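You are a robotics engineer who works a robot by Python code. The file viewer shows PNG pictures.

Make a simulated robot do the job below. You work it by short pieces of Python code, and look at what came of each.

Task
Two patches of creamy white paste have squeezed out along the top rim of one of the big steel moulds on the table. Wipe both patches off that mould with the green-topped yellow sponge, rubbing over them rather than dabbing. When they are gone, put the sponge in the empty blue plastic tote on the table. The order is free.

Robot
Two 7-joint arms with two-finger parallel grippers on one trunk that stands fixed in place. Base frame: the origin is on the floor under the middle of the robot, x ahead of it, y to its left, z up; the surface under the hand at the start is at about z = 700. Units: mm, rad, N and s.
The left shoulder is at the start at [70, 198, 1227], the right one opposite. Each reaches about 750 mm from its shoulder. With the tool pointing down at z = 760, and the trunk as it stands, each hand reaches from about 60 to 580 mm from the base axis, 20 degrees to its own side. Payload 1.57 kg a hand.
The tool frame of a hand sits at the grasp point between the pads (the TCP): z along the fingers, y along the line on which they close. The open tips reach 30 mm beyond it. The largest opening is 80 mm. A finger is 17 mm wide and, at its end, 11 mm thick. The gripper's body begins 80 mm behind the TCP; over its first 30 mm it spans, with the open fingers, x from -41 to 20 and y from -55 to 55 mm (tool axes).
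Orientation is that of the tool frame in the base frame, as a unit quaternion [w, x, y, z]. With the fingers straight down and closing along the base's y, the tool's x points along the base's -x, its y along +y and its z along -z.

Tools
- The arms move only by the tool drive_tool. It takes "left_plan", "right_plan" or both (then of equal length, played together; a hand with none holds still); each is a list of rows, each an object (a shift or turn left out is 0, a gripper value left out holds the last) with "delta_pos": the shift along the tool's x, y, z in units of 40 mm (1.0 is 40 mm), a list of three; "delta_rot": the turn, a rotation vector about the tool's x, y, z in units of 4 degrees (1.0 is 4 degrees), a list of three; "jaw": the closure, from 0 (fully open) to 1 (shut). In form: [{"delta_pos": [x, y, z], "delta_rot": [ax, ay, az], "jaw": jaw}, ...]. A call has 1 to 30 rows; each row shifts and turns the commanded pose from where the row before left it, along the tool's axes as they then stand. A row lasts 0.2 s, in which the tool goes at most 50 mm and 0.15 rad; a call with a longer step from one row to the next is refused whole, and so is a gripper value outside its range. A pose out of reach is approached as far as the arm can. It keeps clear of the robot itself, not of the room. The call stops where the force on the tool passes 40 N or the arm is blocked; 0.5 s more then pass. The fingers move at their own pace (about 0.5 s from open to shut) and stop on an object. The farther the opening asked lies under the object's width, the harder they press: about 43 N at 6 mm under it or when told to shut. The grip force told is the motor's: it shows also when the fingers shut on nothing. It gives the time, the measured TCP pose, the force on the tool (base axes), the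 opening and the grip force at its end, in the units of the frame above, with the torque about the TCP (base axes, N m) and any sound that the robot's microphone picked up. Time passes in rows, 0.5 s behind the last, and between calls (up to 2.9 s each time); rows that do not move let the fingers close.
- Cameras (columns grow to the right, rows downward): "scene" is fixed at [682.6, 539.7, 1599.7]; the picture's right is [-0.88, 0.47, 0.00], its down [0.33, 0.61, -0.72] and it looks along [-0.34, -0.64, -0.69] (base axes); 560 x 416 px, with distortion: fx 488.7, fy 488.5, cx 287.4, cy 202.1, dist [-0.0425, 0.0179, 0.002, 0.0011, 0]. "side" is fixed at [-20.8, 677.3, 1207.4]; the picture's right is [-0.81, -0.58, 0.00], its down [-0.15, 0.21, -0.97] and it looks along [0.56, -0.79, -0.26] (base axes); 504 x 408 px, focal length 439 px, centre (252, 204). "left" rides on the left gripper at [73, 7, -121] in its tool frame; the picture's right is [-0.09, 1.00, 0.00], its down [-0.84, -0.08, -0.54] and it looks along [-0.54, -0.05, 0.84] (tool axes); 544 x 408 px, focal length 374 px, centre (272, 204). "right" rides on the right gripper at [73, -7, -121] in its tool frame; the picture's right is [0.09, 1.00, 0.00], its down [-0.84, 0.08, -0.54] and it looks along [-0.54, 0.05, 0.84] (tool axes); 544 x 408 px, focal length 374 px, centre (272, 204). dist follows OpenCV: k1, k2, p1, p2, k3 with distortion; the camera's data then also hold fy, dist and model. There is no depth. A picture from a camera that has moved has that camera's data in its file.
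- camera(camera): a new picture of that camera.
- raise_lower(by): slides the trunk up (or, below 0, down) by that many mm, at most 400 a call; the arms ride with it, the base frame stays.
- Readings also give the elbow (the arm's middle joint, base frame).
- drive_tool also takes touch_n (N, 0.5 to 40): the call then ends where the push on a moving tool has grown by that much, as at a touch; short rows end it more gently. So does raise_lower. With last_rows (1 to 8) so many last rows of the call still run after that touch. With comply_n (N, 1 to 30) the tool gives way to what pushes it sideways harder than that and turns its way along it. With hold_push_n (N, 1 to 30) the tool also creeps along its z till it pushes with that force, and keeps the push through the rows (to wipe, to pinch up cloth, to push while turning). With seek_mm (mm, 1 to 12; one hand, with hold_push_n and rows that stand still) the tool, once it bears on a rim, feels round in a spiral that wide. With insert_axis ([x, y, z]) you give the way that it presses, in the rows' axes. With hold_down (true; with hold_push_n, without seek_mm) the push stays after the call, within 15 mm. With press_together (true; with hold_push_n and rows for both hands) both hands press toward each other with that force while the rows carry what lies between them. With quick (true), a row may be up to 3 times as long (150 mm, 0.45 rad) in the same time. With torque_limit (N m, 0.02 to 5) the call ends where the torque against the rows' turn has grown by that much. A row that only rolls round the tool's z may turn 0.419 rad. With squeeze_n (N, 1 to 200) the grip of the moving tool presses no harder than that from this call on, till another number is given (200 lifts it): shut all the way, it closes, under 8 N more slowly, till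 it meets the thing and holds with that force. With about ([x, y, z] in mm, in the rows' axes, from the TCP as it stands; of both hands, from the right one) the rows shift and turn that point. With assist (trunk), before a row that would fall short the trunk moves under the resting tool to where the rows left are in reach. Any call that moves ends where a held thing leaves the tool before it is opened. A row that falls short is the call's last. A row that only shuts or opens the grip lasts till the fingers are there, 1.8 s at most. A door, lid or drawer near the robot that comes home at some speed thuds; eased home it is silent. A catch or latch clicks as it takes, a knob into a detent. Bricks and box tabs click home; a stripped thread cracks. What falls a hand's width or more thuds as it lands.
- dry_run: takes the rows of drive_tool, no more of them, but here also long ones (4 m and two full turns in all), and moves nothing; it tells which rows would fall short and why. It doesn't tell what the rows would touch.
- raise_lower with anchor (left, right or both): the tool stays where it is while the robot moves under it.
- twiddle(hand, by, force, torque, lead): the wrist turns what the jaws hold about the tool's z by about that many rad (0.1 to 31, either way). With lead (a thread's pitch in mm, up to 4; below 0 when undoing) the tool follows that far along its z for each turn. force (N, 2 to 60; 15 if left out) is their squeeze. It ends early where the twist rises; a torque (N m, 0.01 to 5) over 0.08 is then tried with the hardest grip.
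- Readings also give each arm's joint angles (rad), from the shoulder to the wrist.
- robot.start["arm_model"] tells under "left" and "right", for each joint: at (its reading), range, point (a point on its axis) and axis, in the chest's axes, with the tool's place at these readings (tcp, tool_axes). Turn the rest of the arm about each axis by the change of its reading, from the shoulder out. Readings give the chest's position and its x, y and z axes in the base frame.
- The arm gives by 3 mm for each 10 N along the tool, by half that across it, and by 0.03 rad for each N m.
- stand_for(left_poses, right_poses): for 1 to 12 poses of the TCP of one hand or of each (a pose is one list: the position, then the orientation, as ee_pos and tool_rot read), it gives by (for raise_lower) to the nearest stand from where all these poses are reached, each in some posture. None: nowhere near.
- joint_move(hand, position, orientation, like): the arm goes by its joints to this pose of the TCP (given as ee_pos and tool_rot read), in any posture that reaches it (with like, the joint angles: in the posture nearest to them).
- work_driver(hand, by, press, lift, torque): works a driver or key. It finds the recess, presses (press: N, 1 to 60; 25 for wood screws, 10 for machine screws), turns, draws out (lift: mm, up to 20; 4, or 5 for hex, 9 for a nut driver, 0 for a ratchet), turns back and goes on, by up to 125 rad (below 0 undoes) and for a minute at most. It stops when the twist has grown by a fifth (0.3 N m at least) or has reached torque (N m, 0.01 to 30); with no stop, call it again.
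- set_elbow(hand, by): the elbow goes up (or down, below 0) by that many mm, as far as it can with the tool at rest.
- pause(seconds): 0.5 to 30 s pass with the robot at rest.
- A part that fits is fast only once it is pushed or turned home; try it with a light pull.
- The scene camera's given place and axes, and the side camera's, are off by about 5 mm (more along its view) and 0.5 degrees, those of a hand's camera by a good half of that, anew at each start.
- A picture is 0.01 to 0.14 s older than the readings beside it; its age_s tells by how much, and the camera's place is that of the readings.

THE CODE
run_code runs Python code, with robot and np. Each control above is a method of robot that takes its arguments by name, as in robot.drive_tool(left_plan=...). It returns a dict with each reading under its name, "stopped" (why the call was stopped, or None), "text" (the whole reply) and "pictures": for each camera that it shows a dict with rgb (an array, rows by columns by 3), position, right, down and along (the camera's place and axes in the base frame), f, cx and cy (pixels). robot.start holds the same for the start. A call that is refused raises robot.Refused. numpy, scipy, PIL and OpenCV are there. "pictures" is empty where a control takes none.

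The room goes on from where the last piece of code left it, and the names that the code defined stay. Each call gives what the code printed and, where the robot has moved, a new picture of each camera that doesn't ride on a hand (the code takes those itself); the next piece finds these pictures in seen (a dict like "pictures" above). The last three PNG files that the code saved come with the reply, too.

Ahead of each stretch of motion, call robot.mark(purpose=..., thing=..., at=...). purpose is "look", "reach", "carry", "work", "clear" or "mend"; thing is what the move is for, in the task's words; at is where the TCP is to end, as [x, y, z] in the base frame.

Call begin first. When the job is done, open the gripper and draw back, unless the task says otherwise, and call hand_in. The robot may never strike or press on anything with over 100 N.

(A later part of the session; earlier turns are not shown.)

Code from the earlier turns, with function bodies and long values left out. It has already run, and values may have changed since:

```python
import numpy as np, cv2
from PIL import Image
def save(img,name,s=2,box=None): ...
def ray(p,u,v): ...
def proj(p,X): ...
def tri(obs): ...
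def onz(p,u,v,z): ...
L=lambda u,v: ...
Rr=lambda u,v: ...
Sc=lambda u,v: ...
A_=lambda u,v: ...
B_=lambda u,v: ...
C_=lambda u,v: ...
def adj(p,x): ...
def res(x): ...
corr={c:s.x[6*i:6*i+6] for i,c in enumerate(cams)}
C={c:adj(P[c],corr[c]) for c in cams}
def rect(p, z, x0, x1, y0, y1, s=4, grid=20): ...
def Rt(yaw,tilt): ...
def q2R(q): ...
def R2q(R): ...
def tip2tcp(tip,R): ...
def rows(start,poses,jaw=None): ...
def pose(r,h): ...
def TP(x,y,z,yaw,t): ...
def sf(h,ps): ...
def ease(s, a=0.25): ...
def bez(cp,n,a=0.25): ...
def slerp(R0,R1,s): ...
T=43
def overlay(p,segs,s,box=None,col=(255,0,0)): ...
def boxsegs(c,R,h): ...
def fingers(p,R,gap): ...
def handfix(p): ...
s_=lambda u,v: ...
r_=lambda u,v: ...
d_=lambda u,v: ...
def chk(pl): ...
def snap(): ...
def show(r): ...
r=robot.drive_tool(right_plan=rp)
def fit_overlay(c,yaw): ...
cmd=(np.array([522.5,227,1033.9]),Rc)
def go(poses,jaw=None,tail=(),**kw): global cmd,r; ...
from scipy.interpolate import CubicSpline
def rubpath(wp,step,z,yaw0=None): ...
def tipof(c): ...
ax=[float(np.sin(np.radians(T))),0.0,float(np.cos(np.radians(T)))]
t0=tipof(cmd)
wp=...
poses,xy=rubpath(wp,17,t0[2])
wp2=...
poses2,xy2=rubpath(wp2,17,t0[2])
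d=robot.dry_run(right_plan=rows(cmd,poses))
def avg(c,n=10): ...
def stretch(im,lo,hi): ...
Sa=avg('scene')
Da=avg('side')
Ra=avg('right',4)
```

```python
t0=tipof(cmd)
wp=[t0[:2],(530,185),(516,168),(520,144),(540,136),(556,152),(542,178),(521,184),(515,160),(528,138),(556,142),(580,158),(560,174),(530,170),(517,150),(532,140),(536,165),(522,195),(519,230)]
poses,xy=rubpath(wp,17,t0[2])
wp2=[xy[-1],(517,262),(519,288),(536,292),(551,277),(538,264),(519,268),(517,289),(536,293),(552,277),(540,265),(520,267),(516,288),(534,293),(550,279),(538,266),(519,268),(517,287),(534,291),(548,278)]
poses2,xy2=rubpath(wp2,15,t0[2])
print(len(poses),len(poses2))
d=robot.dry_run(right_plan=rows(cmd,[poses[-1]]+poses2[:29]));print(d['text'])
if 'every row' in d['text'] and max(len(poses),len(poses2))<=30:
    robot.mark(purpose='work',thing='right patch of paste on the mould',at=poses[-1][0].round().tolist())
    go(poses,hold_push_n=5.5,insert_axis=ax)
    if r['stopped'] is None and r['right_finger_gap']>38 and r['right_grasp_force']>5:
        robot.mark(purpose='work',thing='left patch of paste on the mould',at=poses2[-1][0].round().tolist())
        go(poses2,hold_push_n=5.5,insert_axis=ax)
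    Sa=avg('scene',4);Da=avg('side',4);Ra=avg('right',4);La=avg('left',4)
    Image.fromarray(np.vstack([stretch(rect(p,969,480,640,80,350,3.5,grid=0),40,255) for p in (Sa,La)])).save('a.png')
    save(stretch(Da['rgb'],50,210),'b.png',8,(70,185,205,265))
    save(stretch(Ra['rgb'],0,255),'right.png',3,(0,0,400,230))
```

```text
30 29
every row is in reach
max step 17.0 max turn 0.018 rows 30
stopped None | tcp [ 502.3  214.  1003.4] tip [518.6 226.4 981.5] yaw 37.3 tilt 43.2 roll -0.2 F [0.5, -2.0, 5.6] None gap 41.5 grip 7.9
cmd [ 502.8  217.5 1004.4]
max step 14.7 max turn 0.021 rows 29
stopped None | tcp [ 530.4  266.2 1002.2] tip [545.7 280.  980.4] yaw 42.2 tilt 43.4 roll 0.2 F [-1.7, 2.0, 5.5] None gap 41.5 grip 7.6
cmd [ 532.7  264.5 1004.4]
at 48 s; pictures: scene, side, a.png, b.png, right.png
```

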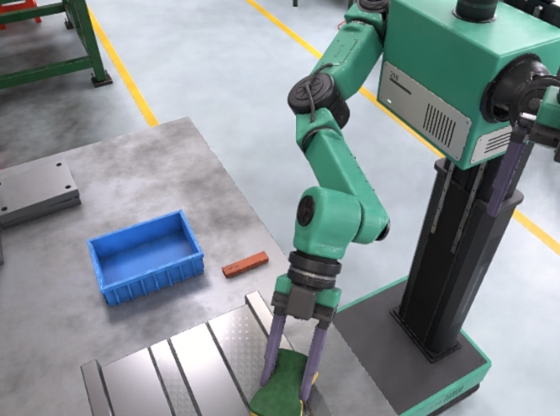

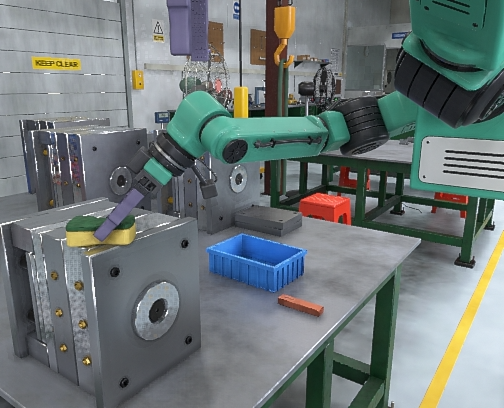

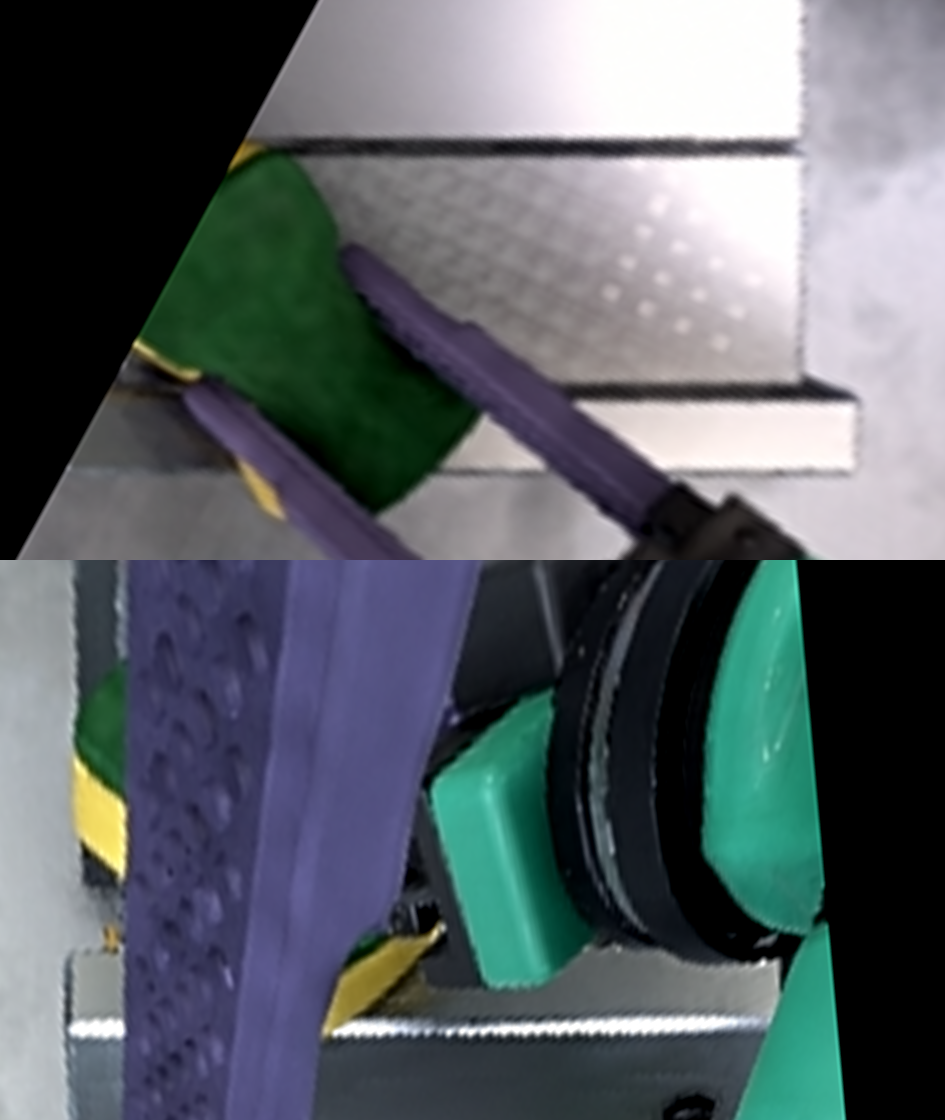

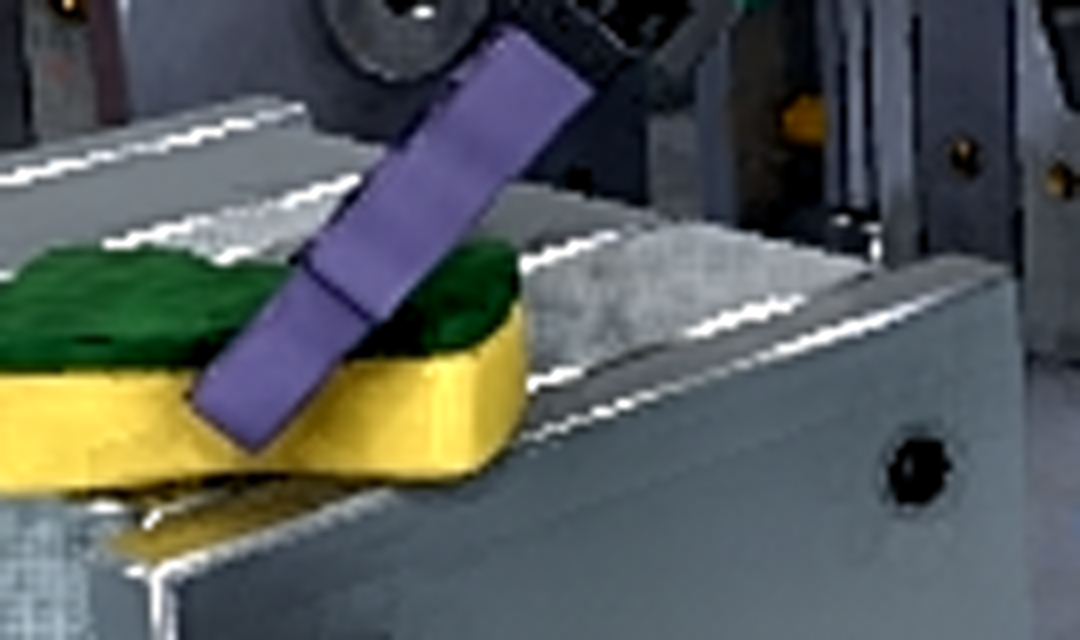

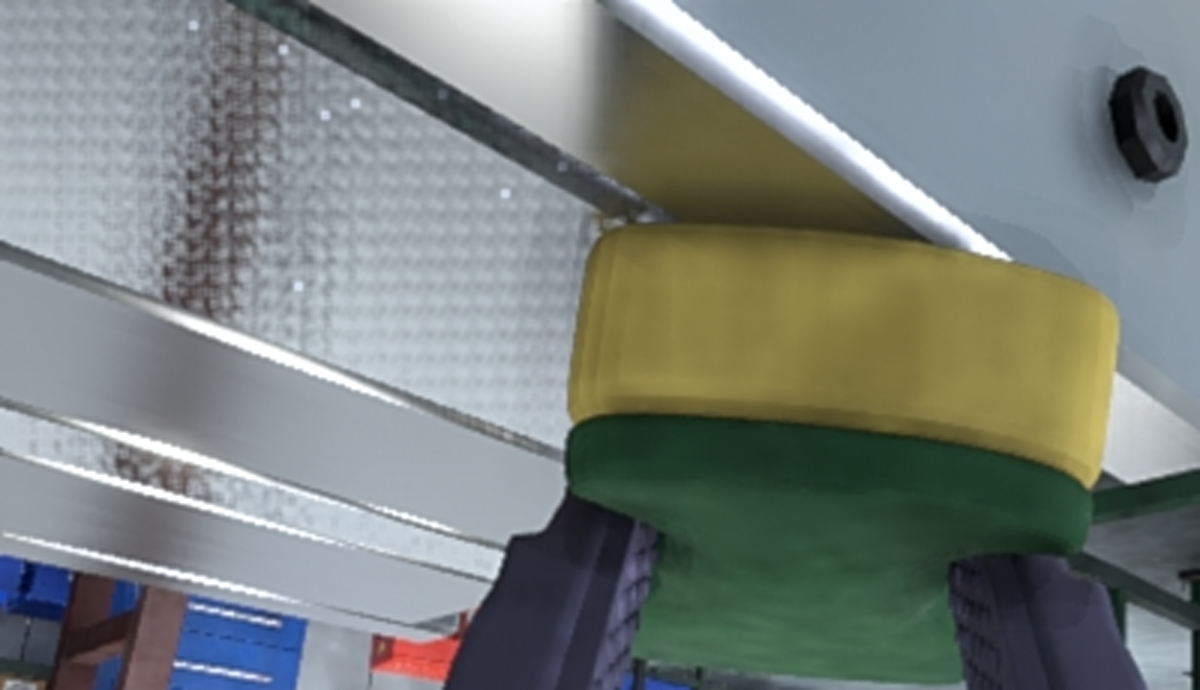

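```python
Image.fromarray(stretch(rect(Sa,969,490,620,95,240,6,grid=0),130,256)).save('c.png')
t0=tipof(cmd)
poses,xy=rubpath([t0[:2],(536,288),(520,280),(519,250),(522,200),(524,165),(526,142)],18,t0[2])
robot.mark(purpose='work',thing='paste film along the top rim of the mould',at=poses[-1][0].round().tolist())
go(poses,hold_push_n=5.5,insert_axis=ax)
Sb=avg('scene',8);Db=avg('side',8);Rb=avg('right',4)
Image.fromarray(np.vstack([stretch(rect(Sb,969,490,620,190,350,6,grid=0),70,190)])).save('a.png')
save(stretch(Db['rgb'],70,190),'b.png',9,(55,200,175,265))
```

```text
max step 18.0 max turn 0.026 rows 11
stopped None | tcp [ 507.5  132.1 1003.5] tip [525.  143.1 981.7] yaw 32.3 tilt 43.5 roll -0.0 F [-0.7, 1.9, 5.2] None gap 41.5 grip 8.2
cmd [ 508.7  131.1 1004.4]
at 50 s; pictures: scene, side, c.png, a.png, b.png
```

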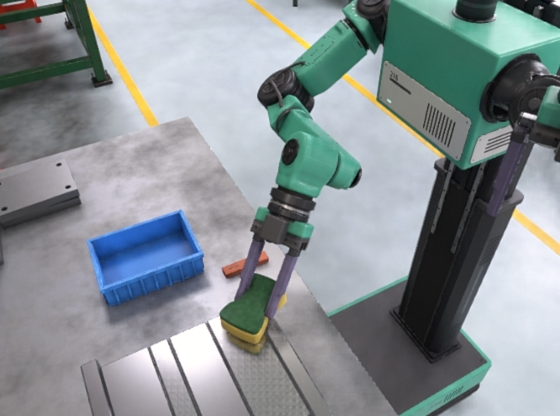

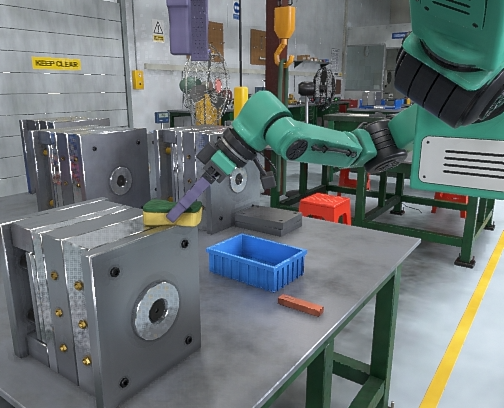

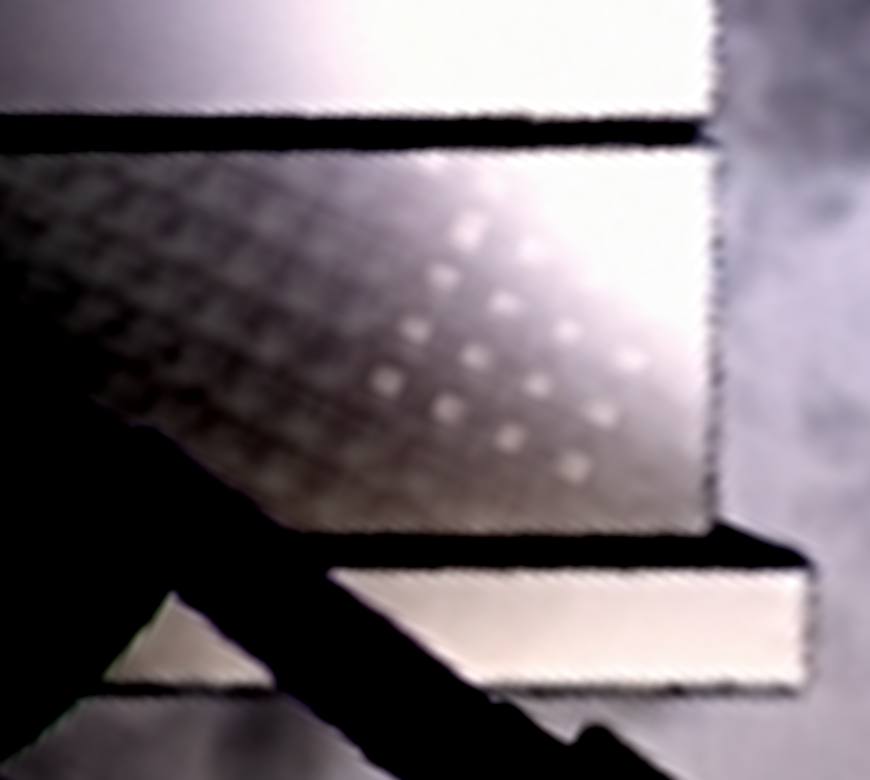

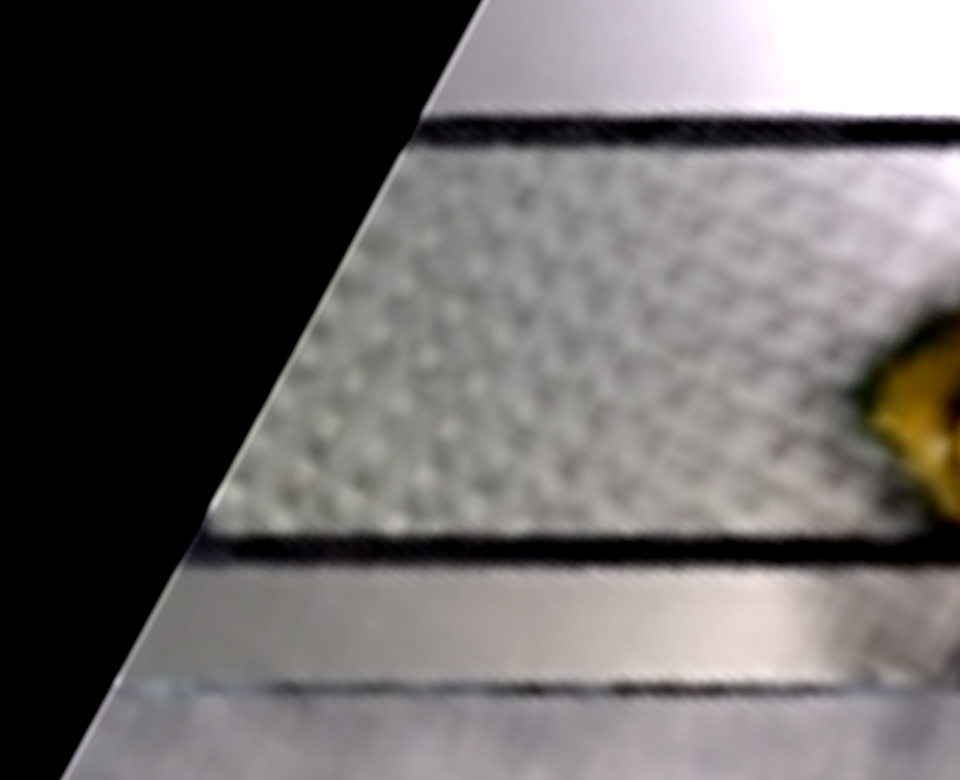

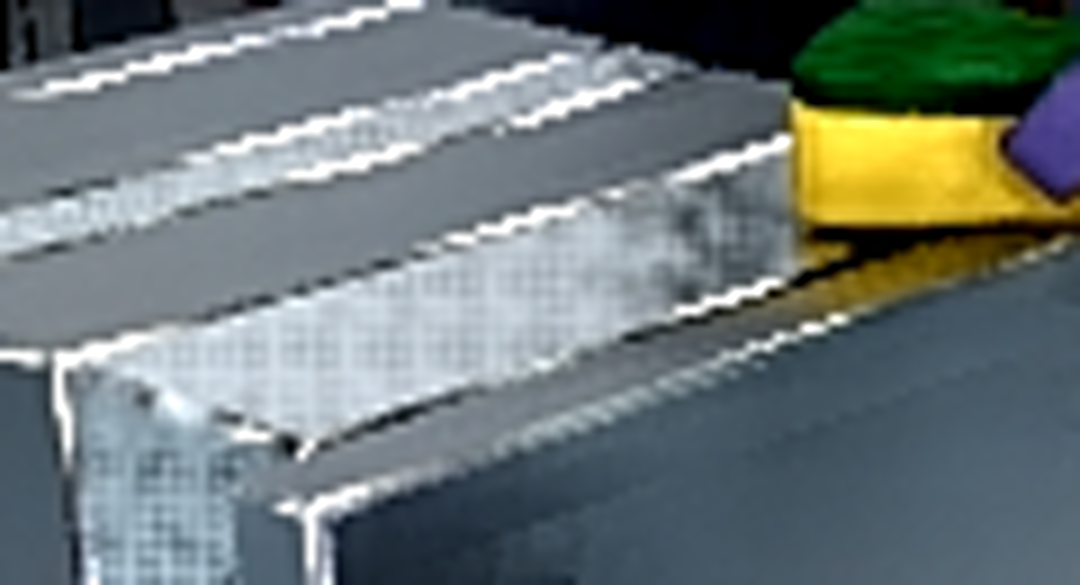

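```python
save(stretch(Rb['rgb'],20,255),'right.png',3,(150,0,544,230))
Lb=avg('left',4);save(stretch(Lb['rgb'],20,255),'left.png',5,(0,110,200,290))
pc,Rc=pose(r,'right');cmd=(np.array([508.3,131.3,1002.0]),cmd[1])
t0=tipof(cmd)
n=17
tp,s=bez([t0,t0+[0,0,70],[540,20,1080],[585,-262,1000],[598,-262,880],[598,-262,735]],n,0.2)
Rp=Rt(-1.7,41)
poses=[]
for t_,si in zip(tp,s):
    R=slerp(cmd[1],Rp,np.clip((si-0.05)/0.7,0,1));poses.append((tip2tcp(t_,R),R))
print(tp.round());chk(rows(cmd,poses))
print(robot.dry_run(right_plan=rows(cmd,poses+[TP(598,-262,716,-1.7,41)]))['text'])
Image.fromarray(np.hstack([rect(p,768,480,760,-370,-150,2) for p in (Sb,C['right'])]).clip(0,255).astype(np.uint8)).save('a.png')
```

```text
[[ 526.  142.  987.]
 [ 527.  134. 1005.]
 [ 530.  108. 1025.]
 [ 536.   65. 1034.]
 [ 543.   20. 1034.]
 [ 550.  -24. 1028.]
 [ 557.  -67. 1017.]
 [ 564. -109. 1000.]
 [ 571. -149.  979.]
 [ 578. -185.  952.]
 [ 585. -216.  920.]
 [ 590. -239.  882.]
 [ 595. -254.  839.]
 [ 597. -260.  795.]
 [ 598. -262.  762.]
 [ 598. -262.  742.]
 [ 598. -262.  735.]]
max step 45.3 max turn 0.062 rows 17
every row is in reach
at 50 s; pictures: scene, side, right.png, left.png, a.png
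```

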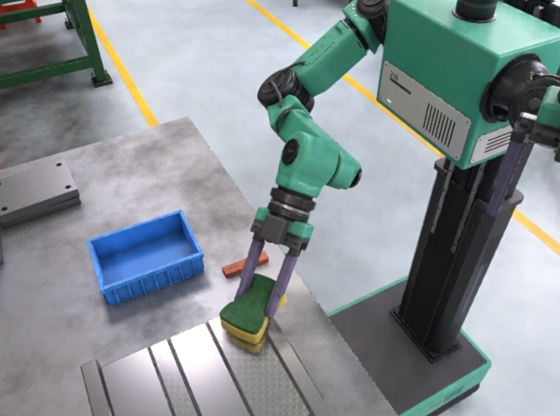

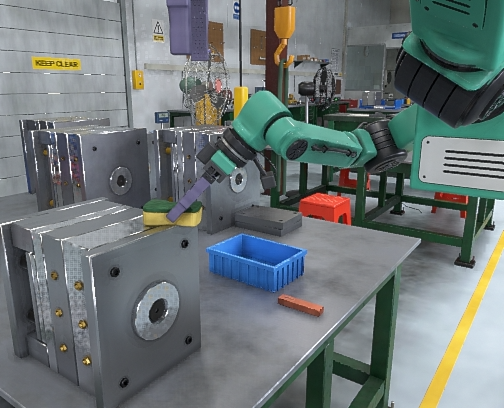

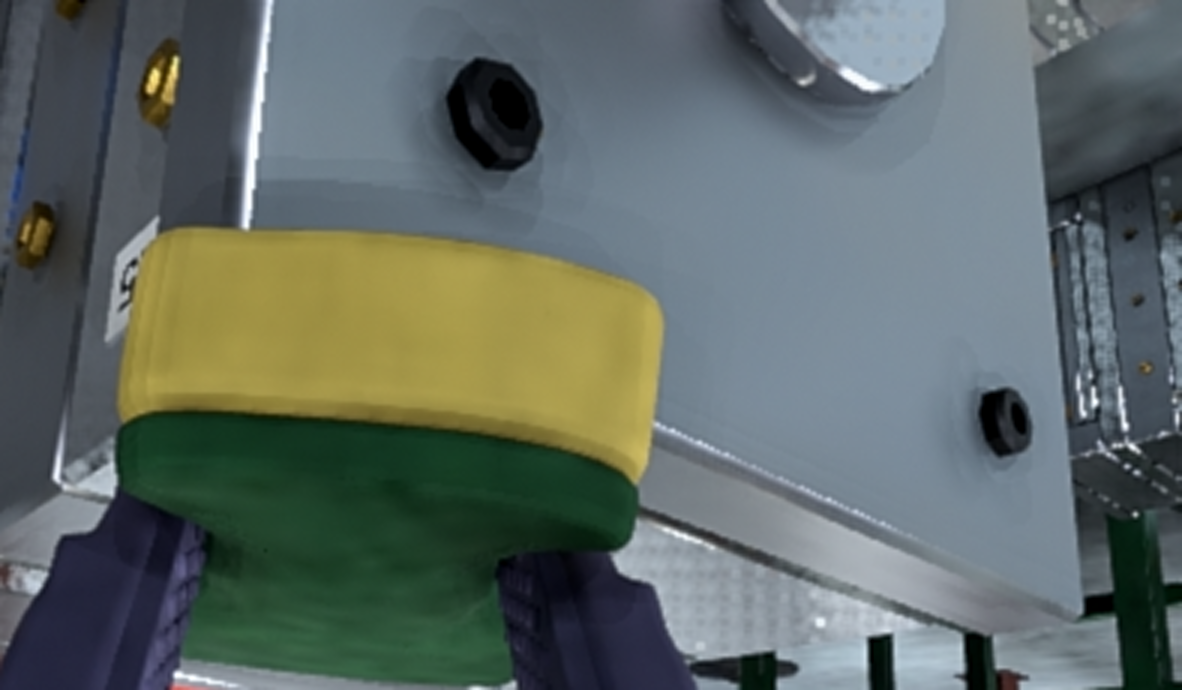

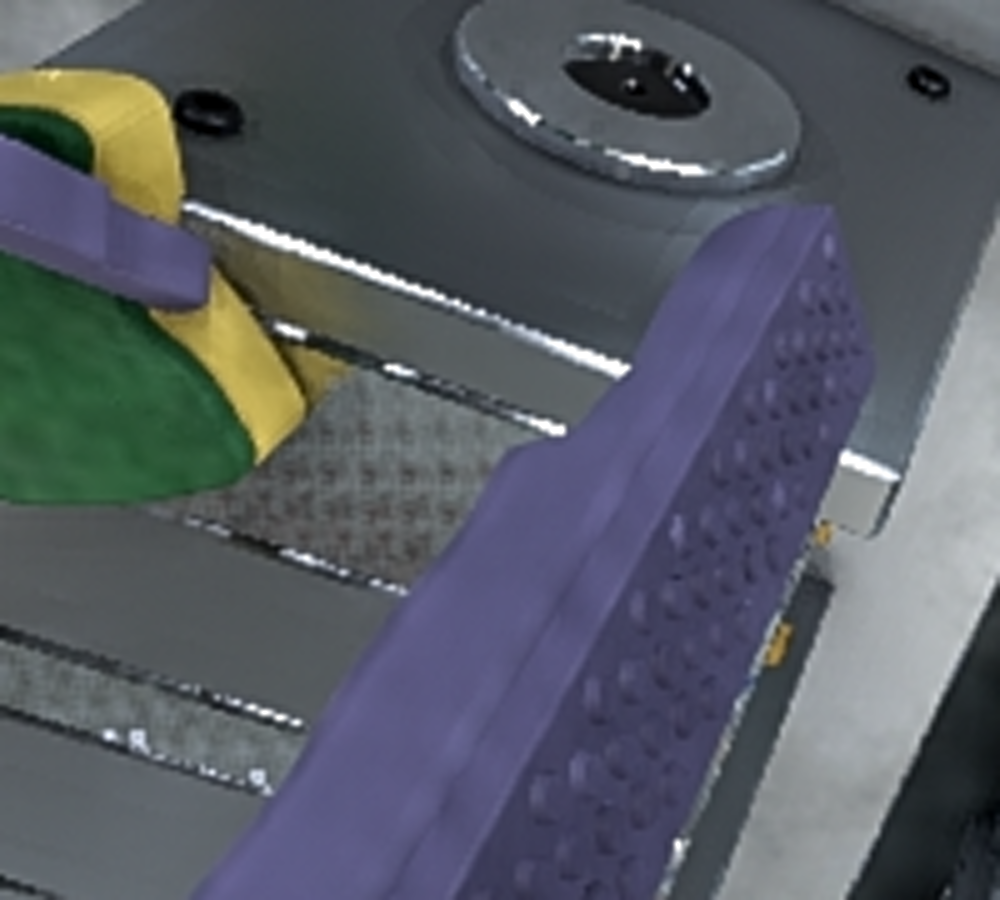

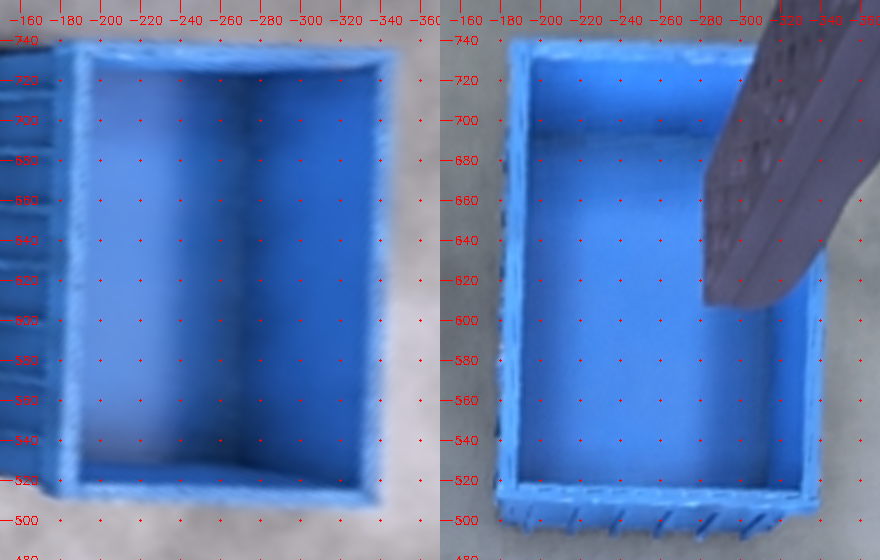

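```python
n=18
tp,s=bez([t0,t0+[0,0,70],[540,20,1080],[585,-262,1000],[598,-262,880],[598,-261,720]],n,0.22)
Rp=Rt(-1.7,42)
poses=[]
for t_,si in zip(tp,s):
    R=slerp(cmd[1],Rp,np.clip((si-0.05)/0.7,0,1));poses.append((tip2tcp(t_,R),R))
robot.mark(purpose='carry',thing='sponge, into the blue plastic tote',at=poses[-1][0].round().tolist())
go(poses)
S5,D5,R5=snap()
save(R5['rgb'],'right.png');save(D5['rgb'],'b.png',6,(190,170,370,330))
Sa=avg('scene',4);Da=avg('side',4);La=avg('left',4)
Image.fromarray(np.vstack([stretch(rect(p,969,480,640,80,350,3.5,grid=0),40,255) for p in (Sa,La)])).save('a.png')
```

```text
max step 44.9 max turn 0.06 rows 18
stopped None | tcp [ 580.9 -262.6  743.4] tip [ 601.1 -263.3  721.3] yaw -2.0 tilt 42.5 roll -0.2 F [-0.1, -0.6, 2.3] None gap 41.3 grip 7.1
cmd [ 577.9 -260.4  742.3]
at 54 s; pictures: scene, side, right.png, b.png, a.png
```

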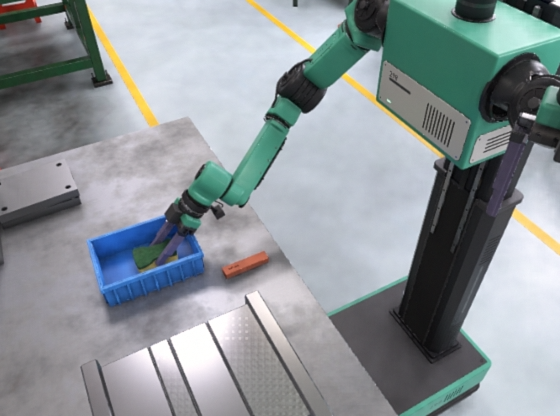

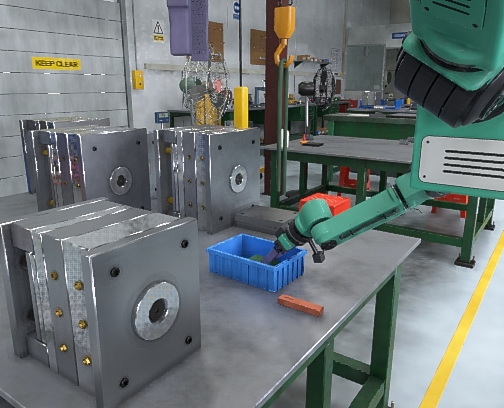

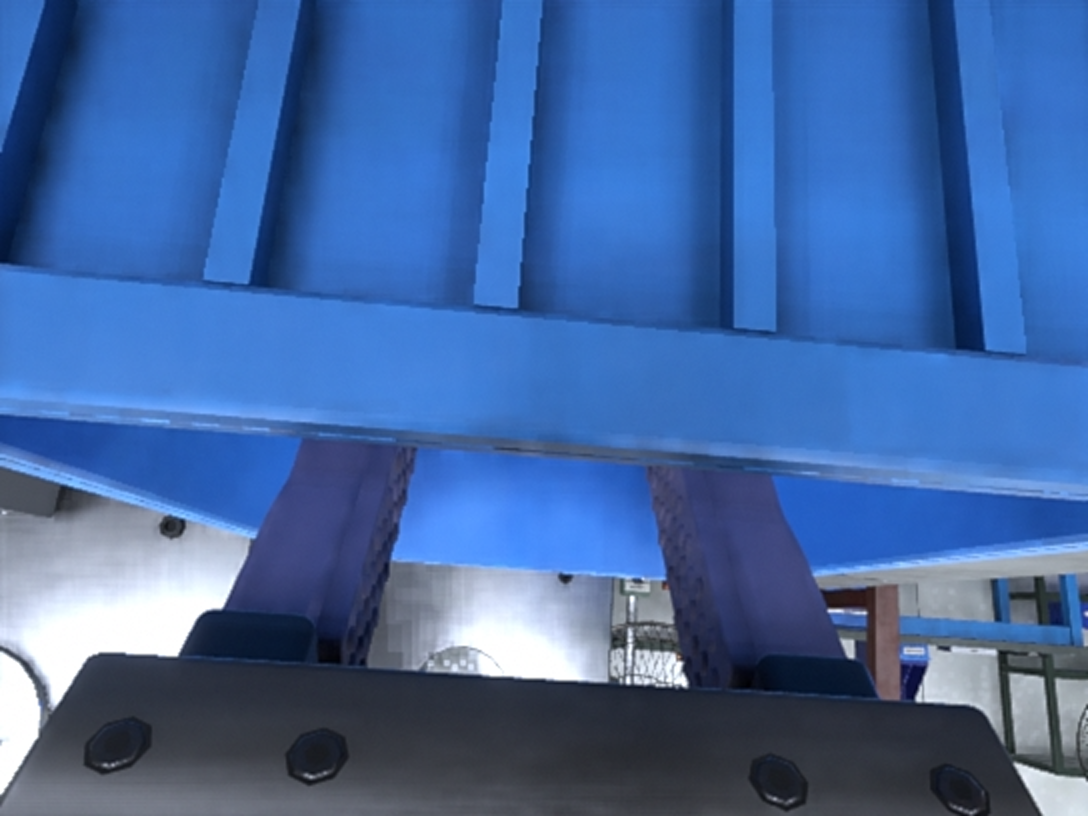

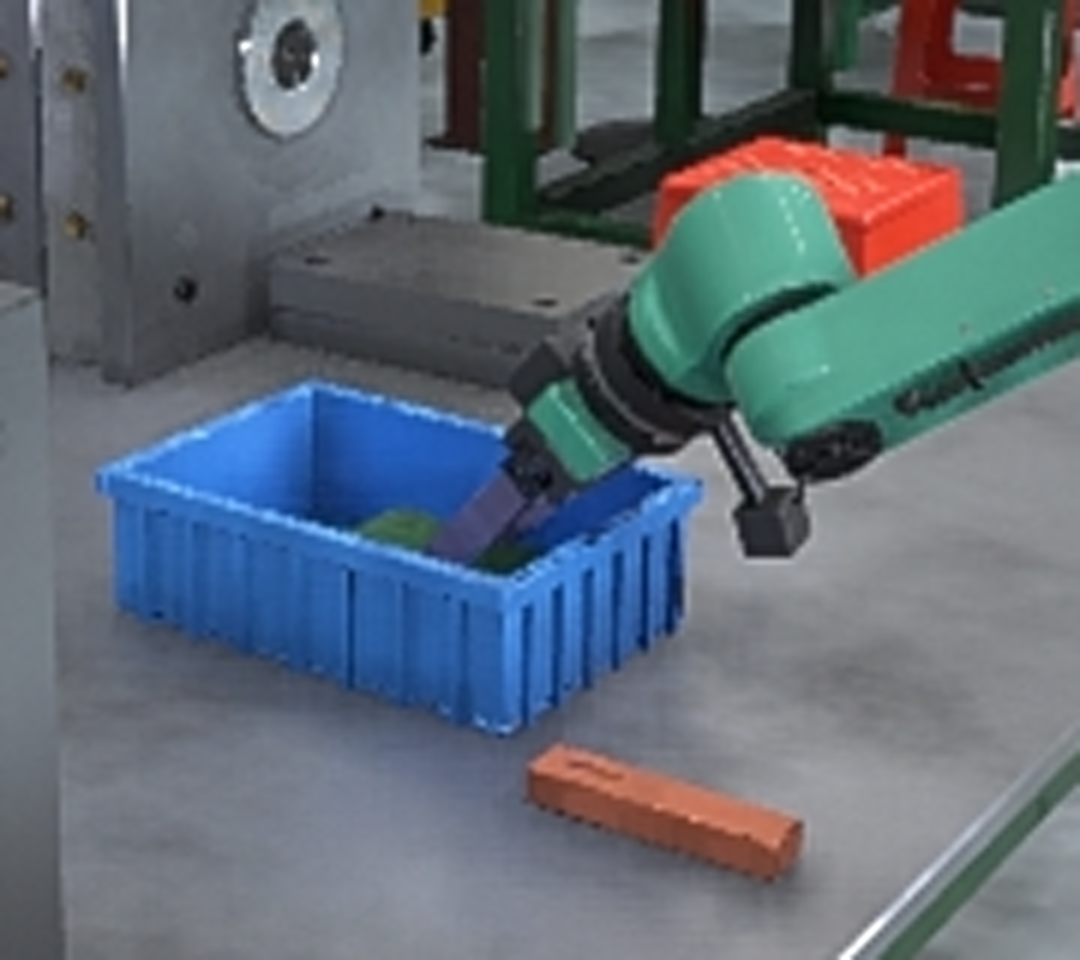

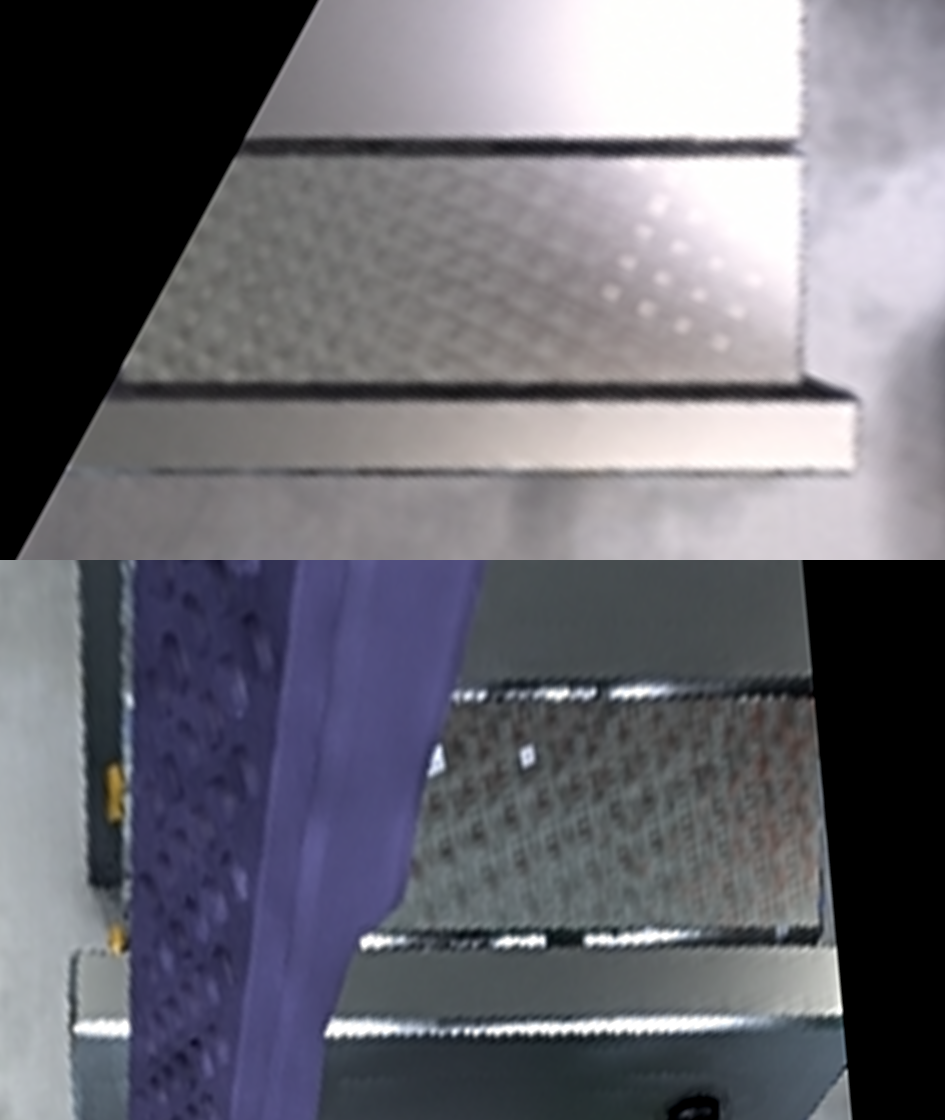

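```python
p0=cmd[0];pe=p0+[-75,0,190]
pp,s=bez([p0,p0+[-5,0,110],pe],7,0.3)
rp=[{'jaw':0}]+rows(cmd,[(p,cmd[1]) for p in pp],jaw=0);chk(rp)
robot.mark(purpose='clear',thing='sponge in the blue plastic tote',at=pe.round().tolist())
r=robot.drive_tool(right_plan=rp);show(r)
S6,D6,R6=snap()
save(S6['rgb'],'a.png',4,(60,170,340,416));save(D6['rgb'],'b.png',3,(0,150,360,408));save(R6['rgb'],'right.png')
```

```text
max step 42.5 max turn 0.0 rows 8
stopped None | tcp [ 502.9 -259.   929.8] tip [ 523.1 -259.7  907.7] yaw -2.0 tilt 42.5 roll -0.1 F [1.1, -0.1, 0.1] None gap 80.4 grip 0.1
at 57 s; pictures: scene, side, a.png, b.png, right.png
```

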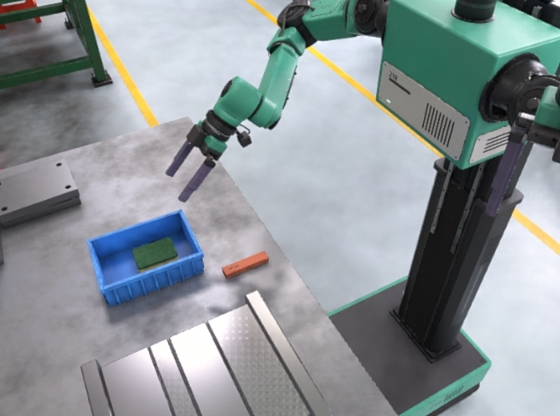

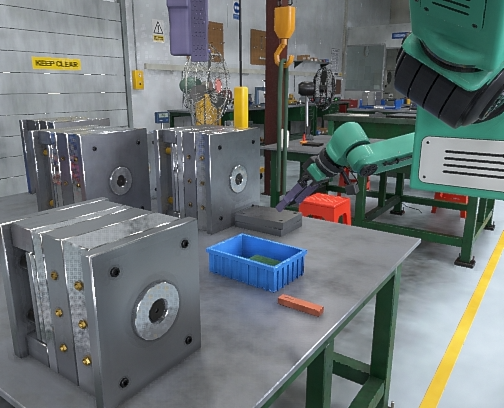

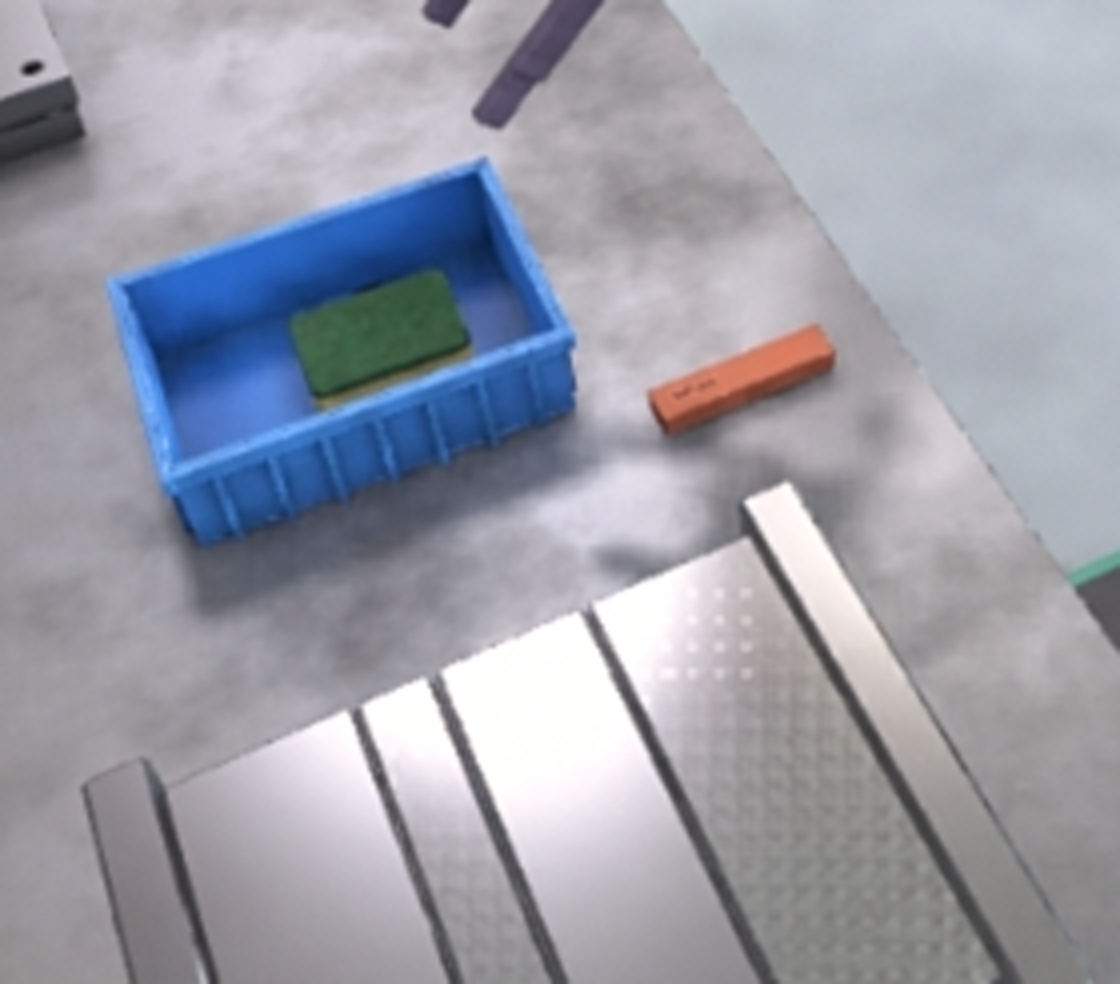

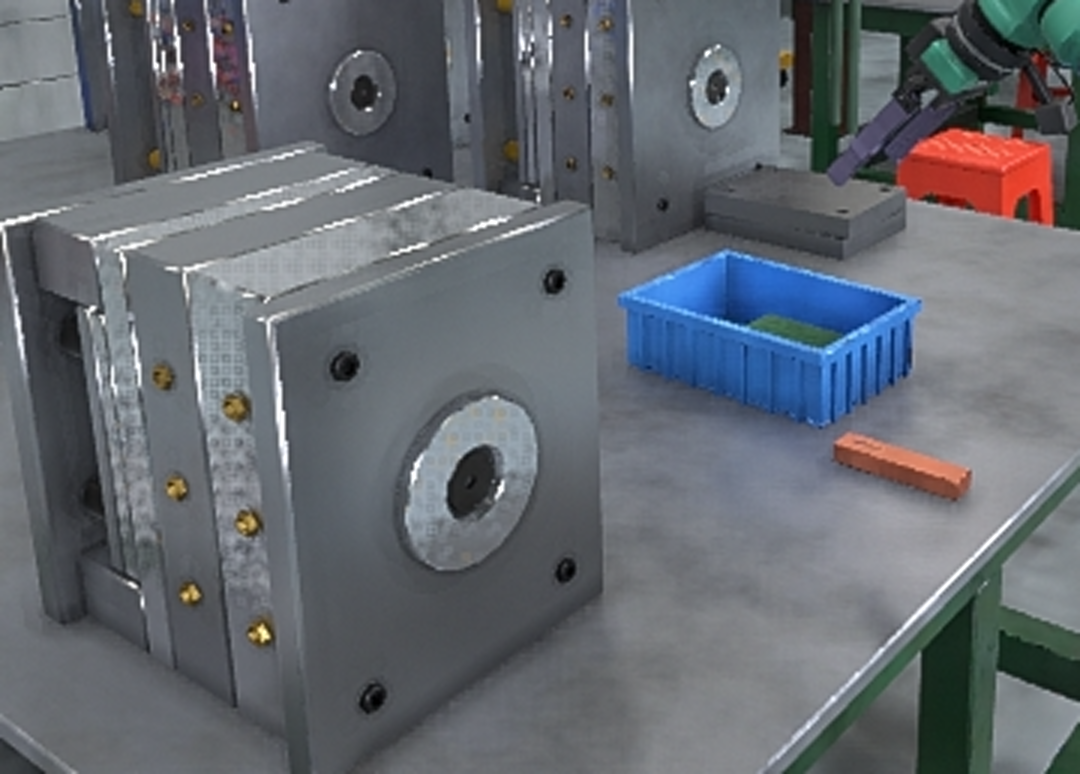

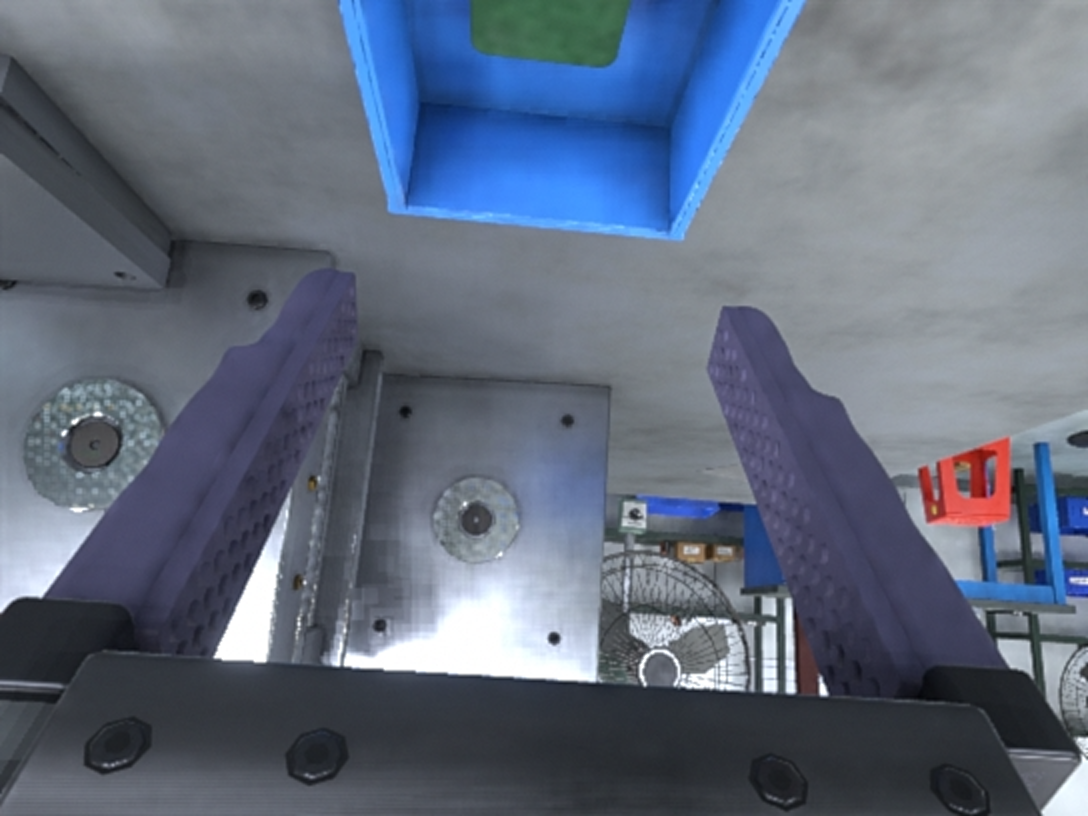

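Request:
hand_in()

```text
Handed in.
```

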